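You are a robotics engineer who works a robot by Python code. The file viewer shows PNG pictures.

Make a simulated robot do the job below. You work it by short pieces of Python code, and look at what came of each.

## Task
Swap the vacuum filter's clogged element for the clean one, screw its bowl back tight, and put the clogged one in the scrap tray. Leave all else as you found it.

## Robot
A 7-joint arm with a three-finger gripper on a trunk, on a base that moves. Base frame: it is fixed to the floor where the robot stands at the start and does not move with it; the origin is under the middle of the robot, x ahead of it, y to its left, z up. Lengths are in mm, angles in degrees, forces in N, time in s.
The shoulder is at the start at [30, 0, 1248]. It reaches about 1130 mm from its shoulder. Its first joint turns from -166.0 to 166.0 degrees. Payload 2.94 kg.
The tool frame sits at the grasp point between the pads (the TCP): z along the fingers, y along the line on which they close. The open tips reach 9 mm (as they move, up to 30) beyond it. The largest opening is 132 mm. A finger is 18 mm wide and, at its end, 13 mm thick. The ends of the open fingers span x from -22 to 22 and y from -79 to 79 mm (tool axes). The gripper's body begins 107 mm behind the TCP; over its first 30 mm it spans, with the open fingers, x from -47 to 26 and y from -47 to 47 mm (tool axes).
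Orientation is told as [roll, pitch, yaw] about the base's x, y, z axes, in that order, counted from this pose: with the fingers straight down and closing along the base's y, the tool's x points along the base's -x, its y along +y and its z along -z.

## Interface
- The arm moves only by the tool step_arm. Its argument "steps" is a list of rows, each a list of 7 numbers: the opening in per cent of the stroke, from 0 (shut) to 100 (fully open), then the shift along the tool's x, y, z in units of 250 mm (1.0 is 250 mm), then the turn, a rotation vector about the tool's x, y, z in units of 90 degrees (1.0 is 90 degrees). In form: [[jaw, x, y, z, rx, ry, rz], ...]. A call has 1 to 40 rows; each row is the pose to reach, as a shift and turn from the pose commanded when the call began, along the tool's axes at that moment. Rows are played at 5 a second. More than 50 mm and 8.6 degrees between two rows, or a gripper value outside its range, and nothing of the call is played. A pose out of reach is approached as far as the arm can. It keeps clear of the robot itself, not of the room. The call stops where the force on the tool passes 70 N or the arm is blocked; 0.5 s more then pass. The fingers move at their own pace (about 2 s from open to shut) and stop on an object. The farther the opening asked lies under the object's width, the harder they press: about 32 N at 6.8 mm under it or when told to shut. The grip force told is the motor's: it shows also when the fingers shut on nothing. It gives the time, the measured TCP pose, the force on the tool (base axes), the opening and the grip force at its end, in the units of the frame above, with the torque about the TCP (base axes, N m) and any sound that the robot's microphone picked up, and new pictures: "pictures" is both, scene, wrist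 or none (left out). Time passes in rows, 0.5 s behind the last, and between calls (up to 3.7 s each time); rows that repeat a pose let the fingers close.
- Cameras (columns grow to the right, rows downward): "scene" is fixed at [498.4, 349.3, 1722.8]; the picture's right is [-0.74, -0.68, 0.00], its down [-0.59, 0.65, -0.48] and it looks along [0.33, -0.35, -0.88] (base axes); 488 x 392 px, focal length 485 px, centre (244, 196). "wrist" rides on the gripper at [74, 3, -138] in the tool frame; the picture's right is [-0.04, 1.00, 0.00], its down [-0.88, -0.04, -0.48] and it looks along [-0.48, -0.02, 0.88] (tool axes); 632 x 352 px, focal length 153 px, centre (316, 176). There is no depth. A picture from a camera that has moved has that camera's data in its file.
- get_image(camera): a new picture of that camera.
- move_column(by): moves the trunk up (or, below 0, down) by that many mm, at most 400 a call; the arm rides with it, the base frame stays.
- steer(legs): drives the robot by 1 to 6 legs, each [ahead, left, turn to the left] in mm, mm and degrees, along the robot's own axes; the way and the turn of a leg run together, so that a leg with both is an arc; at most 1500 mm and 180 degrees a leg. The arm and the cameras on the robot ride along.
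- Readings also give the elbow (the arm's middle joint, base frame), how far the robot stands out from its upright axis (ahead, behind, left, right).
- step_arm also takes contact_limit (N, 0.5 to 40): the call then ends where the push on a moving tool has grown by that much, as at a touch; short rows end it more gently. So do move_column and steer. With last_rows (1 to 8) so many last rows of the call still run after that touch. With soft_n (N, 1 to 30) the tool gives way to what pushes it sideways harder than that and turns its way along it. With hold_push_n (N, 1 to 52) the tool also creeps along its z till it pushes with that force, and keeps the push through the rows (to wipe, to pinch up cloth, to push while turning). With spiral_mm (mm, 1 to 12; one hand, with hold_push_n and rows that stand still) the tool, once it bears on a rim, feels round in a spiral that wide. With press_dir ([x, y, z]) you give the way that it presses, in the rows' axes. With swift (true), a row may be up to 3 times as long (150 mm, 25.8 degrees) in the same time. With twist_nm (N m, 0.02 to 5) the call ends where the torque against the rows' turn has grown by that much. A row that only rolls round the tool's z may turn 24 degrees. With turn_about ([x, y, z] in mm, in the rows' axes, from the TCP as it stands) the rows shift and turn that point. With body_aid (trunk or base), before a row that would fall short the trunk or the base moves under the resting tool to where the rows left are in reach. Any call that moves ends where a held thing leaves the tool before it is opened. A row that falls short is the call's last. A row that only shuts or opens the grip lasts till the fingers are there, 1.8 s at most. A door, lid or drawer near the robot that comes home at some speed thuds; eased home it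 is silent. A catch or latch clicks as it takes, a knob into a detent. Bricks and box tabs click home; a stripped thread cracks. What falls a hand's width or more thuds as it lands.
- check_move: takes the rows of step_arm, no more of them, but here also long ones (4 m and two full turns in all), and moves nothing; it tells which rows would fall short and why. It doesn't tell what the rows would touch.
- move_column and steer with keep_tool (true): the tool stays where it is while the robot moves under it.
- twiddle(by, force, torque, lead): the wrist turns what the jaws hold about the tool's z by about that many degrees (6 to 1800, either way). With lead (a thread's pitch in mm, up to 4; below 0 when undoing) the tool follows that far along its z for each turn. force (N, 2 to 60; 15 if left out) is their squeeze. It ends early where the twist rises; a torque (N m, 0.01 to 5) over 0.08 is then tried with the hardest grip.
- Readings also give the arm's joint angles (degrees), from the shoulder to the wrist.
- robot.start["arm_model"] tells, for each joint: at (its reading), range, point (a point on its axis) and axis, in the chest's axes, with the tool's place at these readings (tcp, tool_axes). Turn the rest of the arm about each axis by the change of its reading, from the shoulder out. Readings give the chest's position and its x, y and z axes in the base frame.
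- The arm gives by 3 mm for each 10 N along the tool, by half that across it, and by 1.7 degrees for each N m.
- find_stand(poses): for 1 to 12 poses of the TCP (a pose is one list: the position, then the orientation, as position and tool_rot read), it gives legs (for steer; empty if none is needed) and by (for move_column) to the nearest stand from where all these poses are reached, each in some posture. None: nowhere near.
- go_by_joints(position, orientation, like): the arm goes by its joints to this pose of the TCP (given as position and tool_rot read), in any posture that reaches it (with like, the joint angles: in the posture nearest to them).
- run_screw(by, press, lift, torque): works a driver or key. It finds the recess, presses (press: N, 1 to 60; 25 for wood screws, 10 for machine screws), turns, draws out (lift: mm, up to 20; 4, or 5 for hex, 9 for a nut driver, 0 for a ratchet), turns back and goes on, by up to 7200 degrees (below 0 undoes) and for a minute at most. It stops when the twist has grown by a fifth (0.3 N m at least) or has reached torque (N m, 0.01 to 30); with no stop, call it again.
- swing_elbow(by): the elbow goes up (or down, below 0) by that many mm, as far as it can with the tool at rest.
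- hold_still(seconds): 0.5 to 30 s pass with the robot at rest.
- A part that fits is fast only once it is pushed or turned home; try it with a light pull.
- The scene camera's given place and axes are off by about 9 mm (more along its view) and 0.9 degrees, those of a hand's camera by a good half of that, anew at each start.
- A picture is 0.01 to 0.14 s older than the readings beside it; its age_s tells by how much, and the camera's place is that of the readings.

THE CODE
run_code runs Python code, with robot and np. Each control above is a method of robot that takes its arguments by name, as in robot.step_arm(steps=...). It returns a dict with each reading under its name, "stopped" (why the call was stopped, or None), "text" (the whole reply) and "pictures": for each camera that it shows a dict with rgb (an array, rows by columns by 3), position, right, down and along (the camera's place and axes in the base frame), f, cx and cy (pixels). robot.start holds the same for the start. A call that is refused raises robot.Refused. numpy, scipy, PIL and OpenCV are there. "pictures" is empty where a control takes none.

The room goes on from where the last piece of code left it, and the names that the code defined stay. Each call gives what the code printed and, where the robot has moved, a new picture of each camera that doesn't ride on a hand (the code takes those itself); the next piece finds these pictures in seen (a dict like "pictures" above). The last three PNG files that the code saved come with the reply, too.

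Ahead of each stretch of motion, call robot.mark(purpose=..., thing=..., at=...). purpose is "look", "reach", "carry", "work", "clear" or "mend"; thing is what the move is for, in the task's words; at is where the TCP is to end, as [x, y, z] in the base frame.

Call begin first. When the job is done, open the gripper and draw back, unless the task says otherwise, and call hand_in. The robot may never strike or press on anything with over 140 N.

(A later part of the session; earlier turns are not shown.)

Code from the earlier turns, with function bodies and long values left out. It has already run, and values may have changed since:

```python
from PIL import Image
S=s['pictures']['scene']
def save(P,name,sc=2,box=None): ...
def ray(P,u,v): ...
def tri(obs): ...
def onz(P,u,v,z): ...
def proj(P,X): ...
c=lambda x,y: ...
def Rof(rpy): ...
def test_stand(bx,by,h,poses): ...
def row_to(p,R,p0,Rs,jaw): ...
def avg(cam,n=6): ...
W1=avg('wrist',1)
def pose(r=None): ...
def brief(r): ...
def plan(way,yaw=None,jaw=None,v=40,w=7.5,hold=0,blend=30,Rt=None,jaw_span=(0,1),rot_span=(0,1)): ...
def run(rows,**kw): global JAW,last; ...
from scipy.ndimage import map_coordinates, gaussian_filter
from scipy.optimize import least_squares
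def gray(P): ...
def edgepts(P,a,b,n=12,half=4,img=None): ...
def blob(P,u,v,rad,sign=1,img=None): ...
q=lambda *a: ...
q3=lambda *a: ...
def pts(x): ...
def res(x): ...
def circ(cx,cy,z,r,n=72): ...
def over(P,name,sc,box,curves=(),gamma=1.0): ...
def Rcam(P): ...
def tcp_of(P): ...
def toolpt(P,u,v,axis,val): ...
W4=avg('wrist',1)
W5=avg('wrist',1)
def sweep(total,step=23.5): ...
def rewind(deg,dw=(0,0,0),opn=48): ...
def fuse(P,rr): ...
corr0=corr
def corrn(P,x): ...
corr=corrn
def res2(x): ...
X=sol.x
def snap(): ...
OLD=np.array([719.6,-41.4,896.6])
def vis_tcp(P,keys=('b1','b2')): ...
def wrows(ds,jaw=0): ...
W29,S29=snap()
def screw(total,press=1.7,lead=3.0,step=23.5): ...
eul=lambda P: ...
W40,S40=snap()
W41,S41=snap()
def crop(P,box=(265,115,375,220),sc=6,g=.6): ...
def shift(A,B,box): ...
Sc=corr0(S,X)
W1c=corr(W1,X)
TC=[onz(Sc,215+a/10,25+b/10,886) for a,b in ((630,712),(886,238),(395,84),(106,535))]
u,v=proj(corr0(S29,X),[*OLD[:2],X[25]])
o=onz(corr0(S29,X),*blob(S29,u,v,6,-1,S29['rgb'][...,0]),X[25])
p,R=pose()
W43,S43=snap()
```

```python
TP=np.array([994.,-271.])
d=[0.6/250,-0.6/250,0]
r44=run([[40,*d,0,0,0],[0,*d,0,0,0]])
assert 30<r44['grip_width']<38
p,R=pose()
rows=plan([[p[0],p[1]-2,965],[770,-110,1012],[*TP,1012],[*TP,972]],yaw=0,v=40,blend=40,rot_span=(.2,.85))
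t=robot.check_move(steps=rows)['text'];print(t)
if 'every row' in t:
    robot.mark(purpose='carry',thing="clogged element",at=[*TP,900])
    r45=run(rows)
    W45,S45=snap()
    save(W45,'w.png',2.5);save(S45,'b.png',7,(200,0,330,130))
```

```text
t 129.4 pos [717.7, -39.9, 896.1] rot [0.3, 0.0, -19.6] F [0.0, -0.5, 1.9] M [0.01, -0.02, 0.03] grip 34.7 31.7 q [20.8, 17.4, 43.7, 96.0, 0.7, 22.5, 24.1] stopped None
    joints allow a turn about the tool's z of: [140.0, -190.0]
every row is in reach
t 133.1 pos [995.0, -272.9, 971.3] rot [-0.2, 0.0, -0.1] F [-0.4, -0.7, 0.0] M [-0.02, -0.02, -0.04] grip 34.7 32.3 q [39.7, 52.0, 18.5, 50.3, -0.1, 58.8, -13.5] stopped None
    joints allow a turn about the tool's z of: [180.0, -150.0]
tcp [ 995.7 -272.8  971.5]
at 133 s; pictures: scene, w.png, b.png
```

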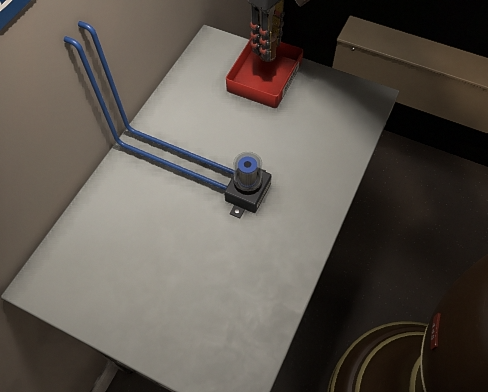

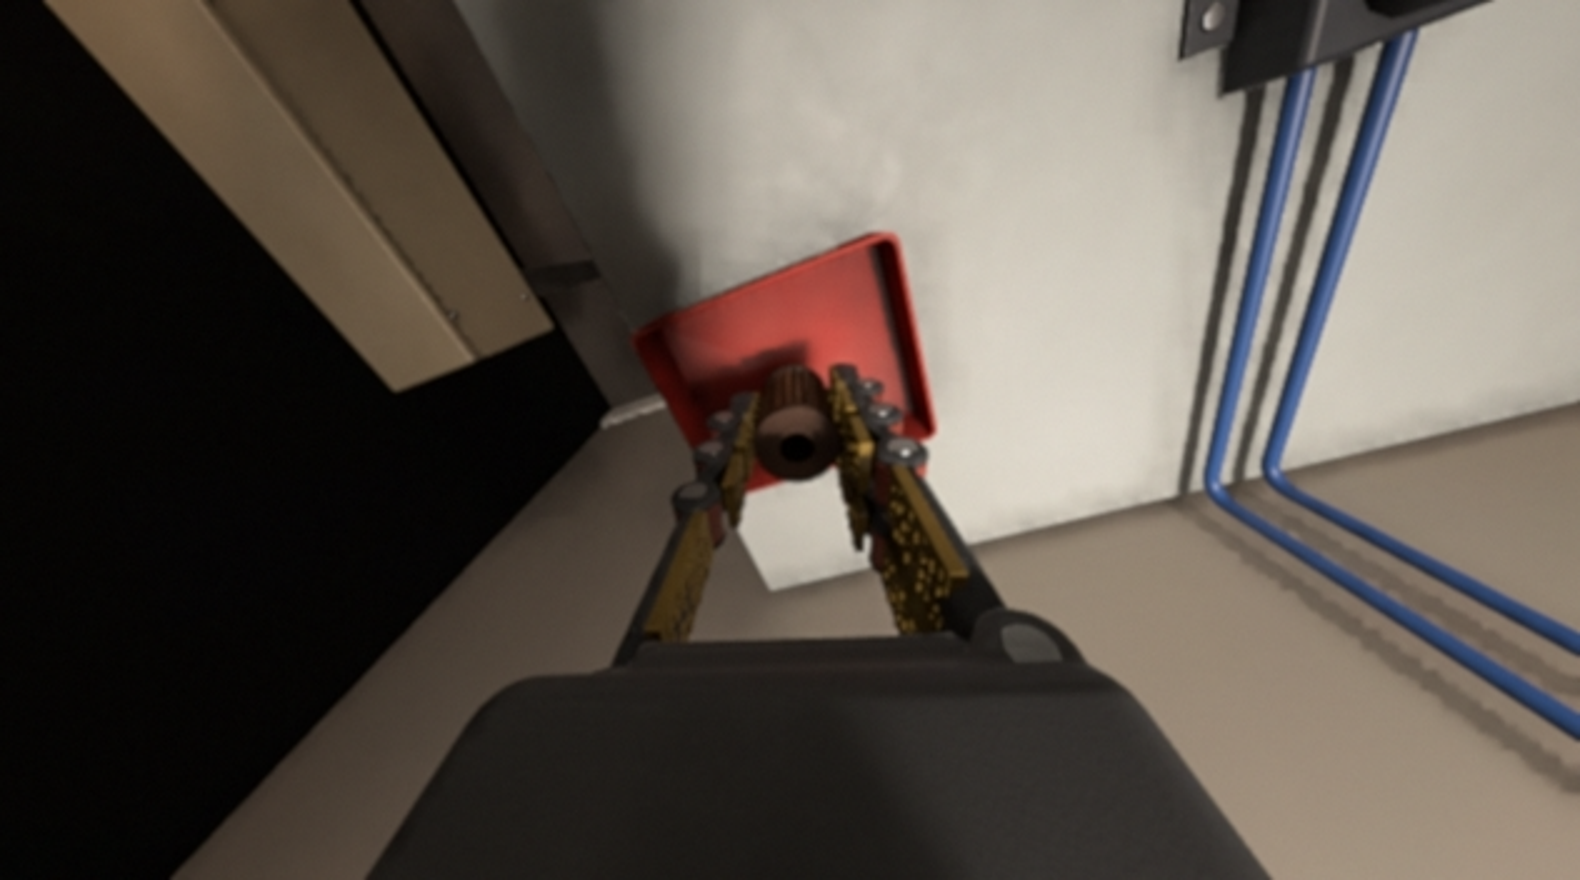

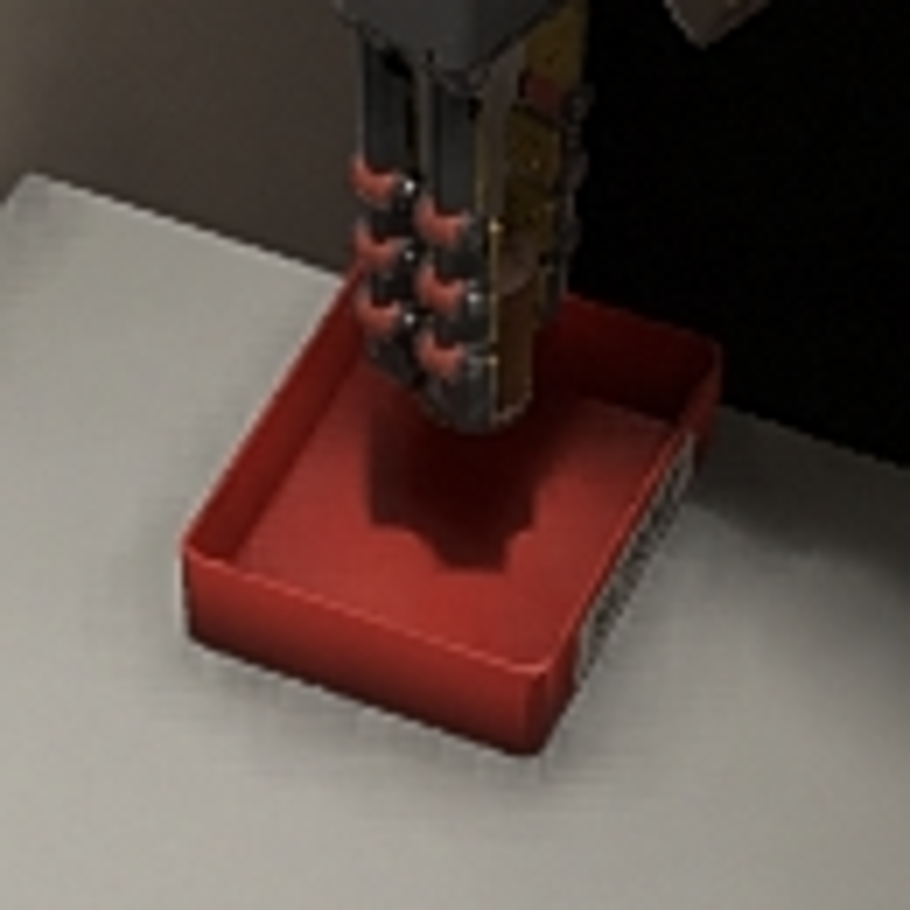

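```python
p,R=pose()
r46=run(plan([[p[0],p[1],913]],v=25))
r47=run([[0,0,0,d/250,0,0,0] for d in (4,7,9,11,13,15,17,19,21,23)],contact_limit=3)
W47,S47=snap()
save(W47,'w.png',2);save(S47,'b.png',7,(200,0,330,130))
```

```text
t 134.3 pos [993.2, -274.2, 913.4] rot [-0.2, 0.0, -0.1] F [0.0, 0.1, 0.2] M [0.01, -0.03, 0.04] grip 34.7 32.1 q [39.7, 56.2, 19.6, 48.8, -0.1, 55.1, -13.6] stopped None
    joints allow a turn about the tool's z of: [180.0, -150.0]
t 136.0 pos [996.1, -273.6, 901.1] rot [-0.1, 0.1, -0.1] F [-0.2, -0.4, 1.8] M [0.0, -0.01, 0.02] grip 34.7 31.8 q [39.7, 57.4, 19.5, 48.1, -0.1, 54.6, -13.6] stopped stopped in row 6: the force on the tool changed by as much as was asked; the commanded pose now lies on the row's line, as far along as the tool got
    joints allow a turn about the tool's z of: [180.0, -150.0]
    stopped in row 6: the force on the tool changed by as much as was asked; the commanded pose now lies on the row's line, as far along as the tool got
tcp [ 995.5 -273.2  901.4]
at 136 s; pictures: scene, w.png, b.png
```

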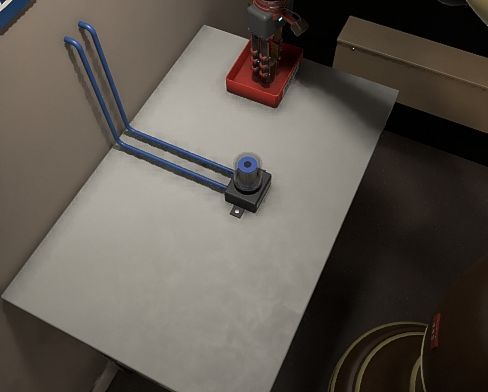

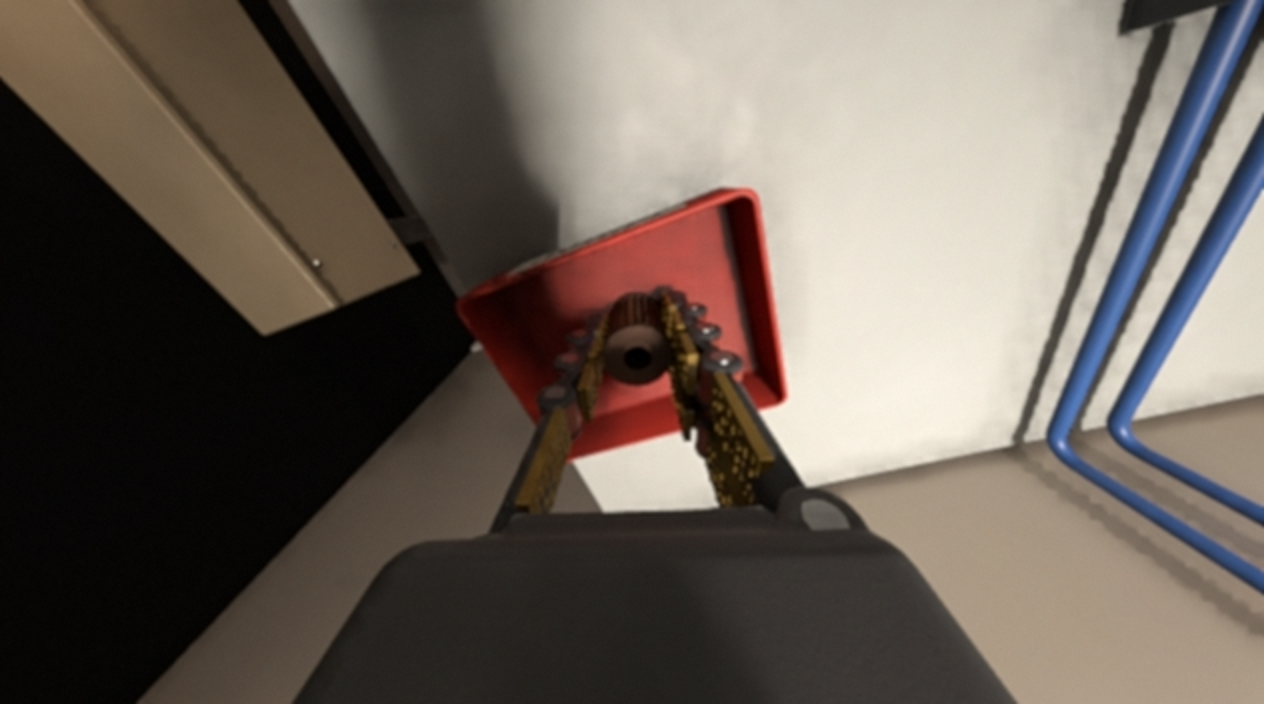

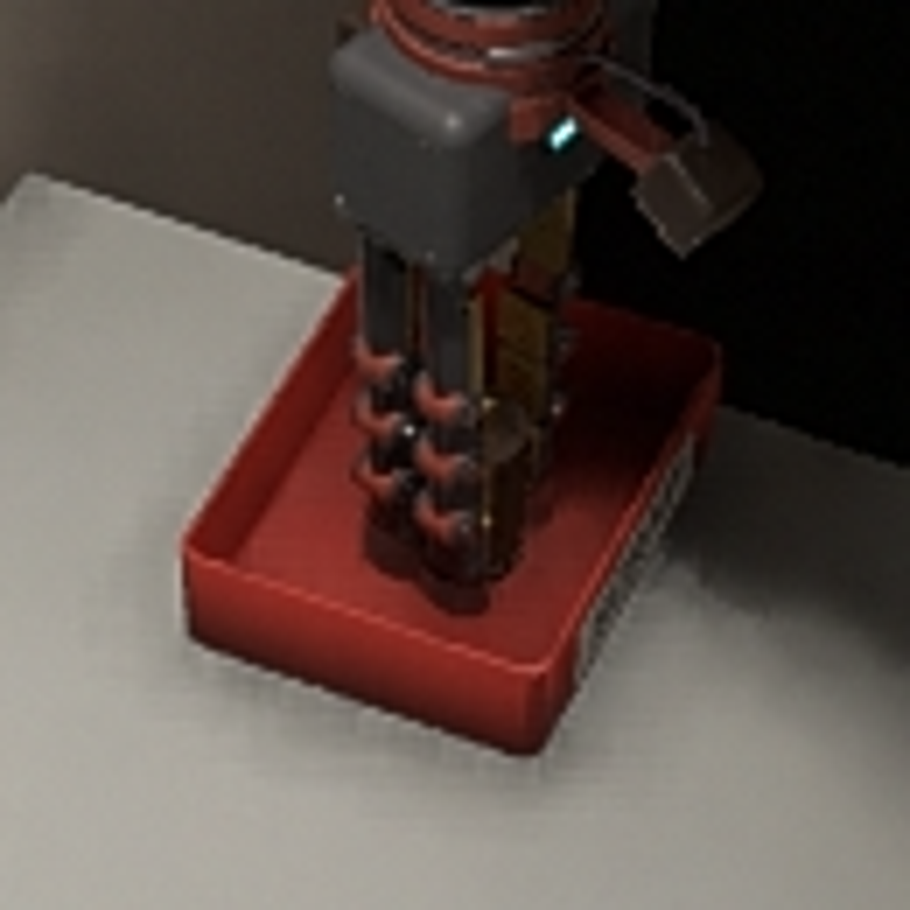

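```python
robot.mark(purpose='clear',thing="clogged element",at=[850,-250,1100])
run([[46,0,0,0,0,0,0]])
p,R=pose()
r48=run(plan([[p[0],p[1],1010],[850,-250,1100]],jaw=100,v=42,blend=45,jaw_span=(.25,.9)))
W48,S48=snap()
save(W48,'w.png',2.5);save(S48,'b.png',3)
```

```text
t 137.0 pos [996.0, -273.9, 900.8] rot [-0.1, 0.1, -0.1] F [-0.4, -0.4, -0.6] M [0.0, 0.01, 0.03] grip 60.4 0.1 q [39.7, 57.4, 19.5, 48.1, -0.1, 54.7, -13.6] stopped None
    mean force: [-0.02, 0.04, 0.42]
    joints allow a turn about the tool's z of: [180.0, -150.0]
t 139.8 pos [847.4, -249.4, 1100.3] rot [0.1, -0.1, 0.0] F [-0.5, 0.0, -0.5] M [-0.03, 0.0, 0.0] grip 132.0 0.1 q [40.9, 20.4, 26.7, 78.7, 0.2, 54.0, -15.1] stopped None
    joints allow a turn about the tool's z of: [180.0, -150.0]
tcp [ 848.  -248.8 1100.3]
at 140 s; pictures: scene, w.png, b.png
```

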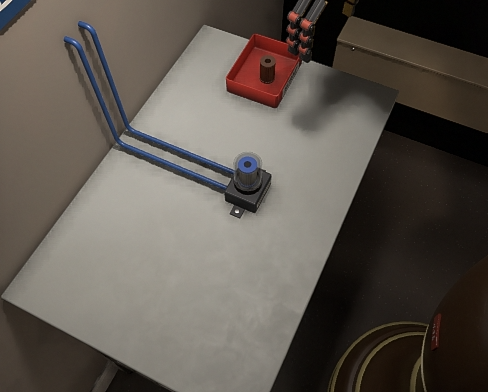

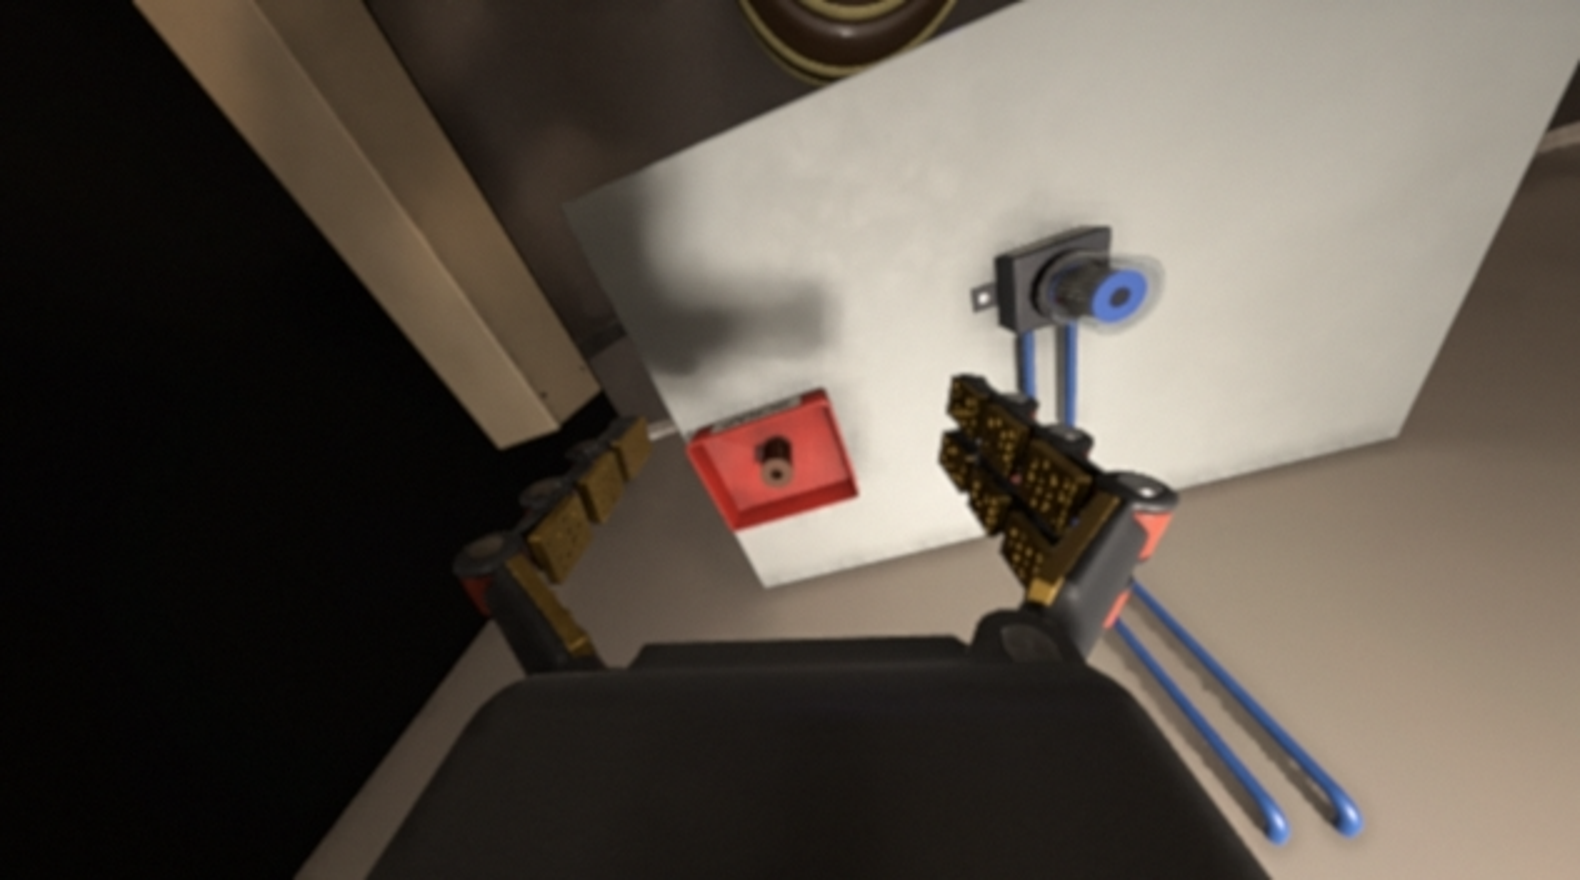

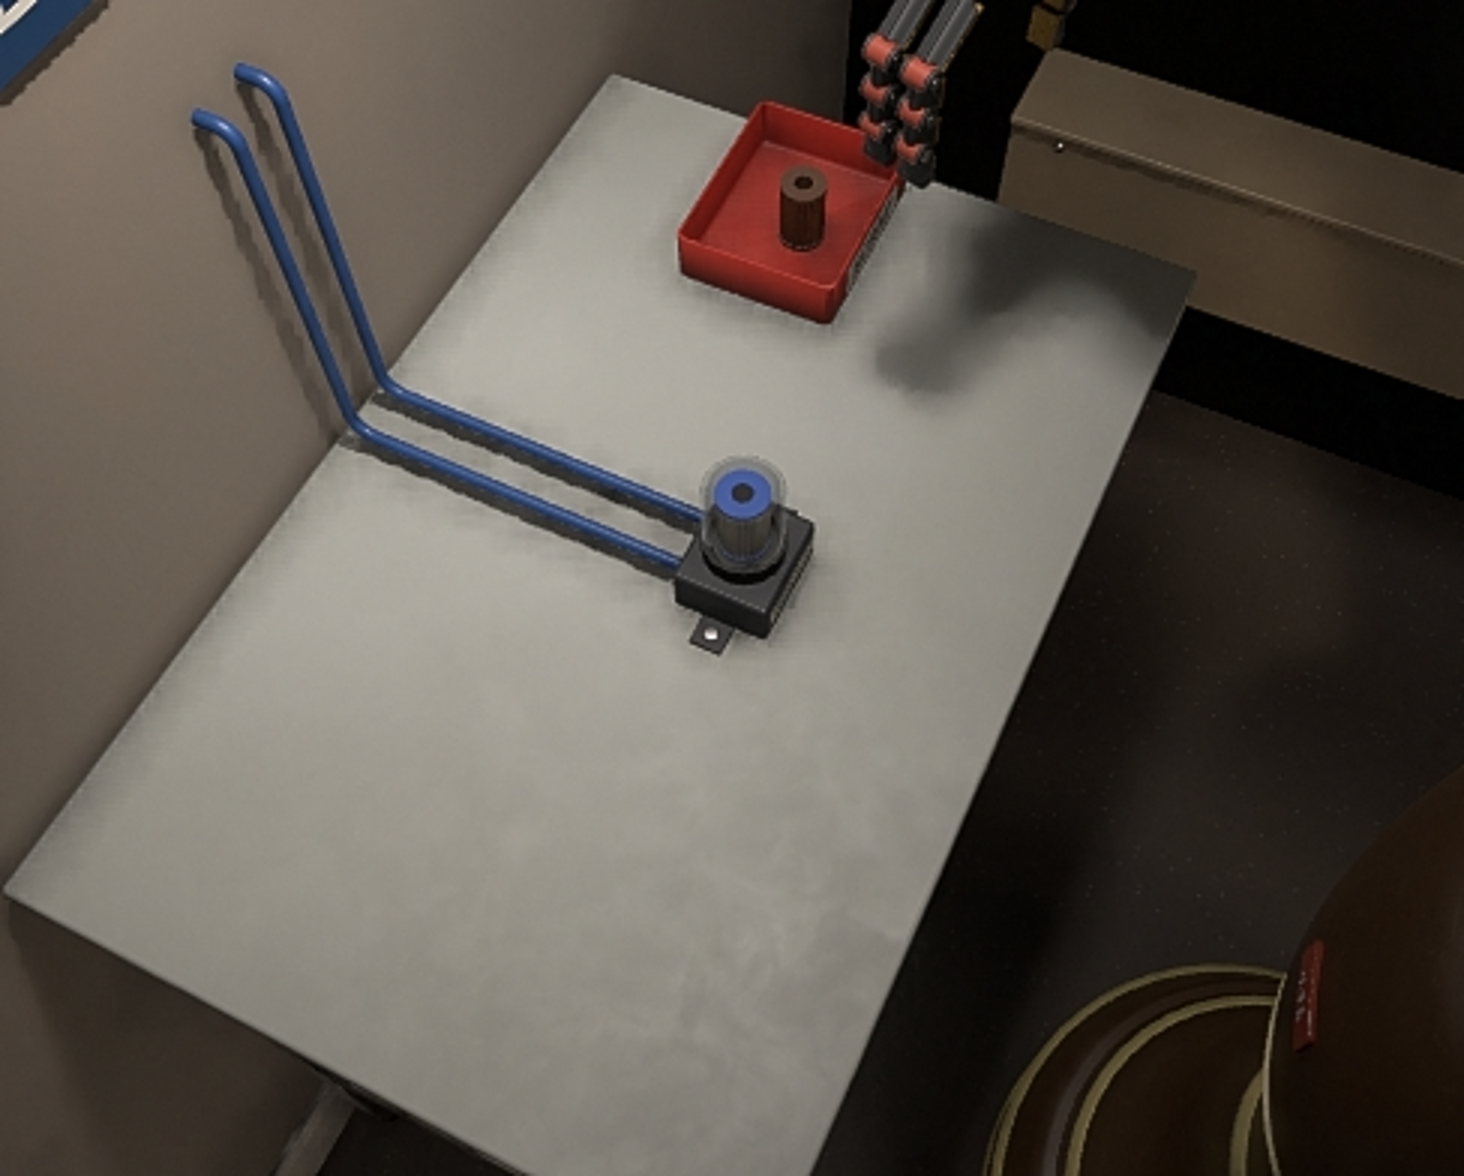

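Request:
hand_in()

```text
Handed in.
```

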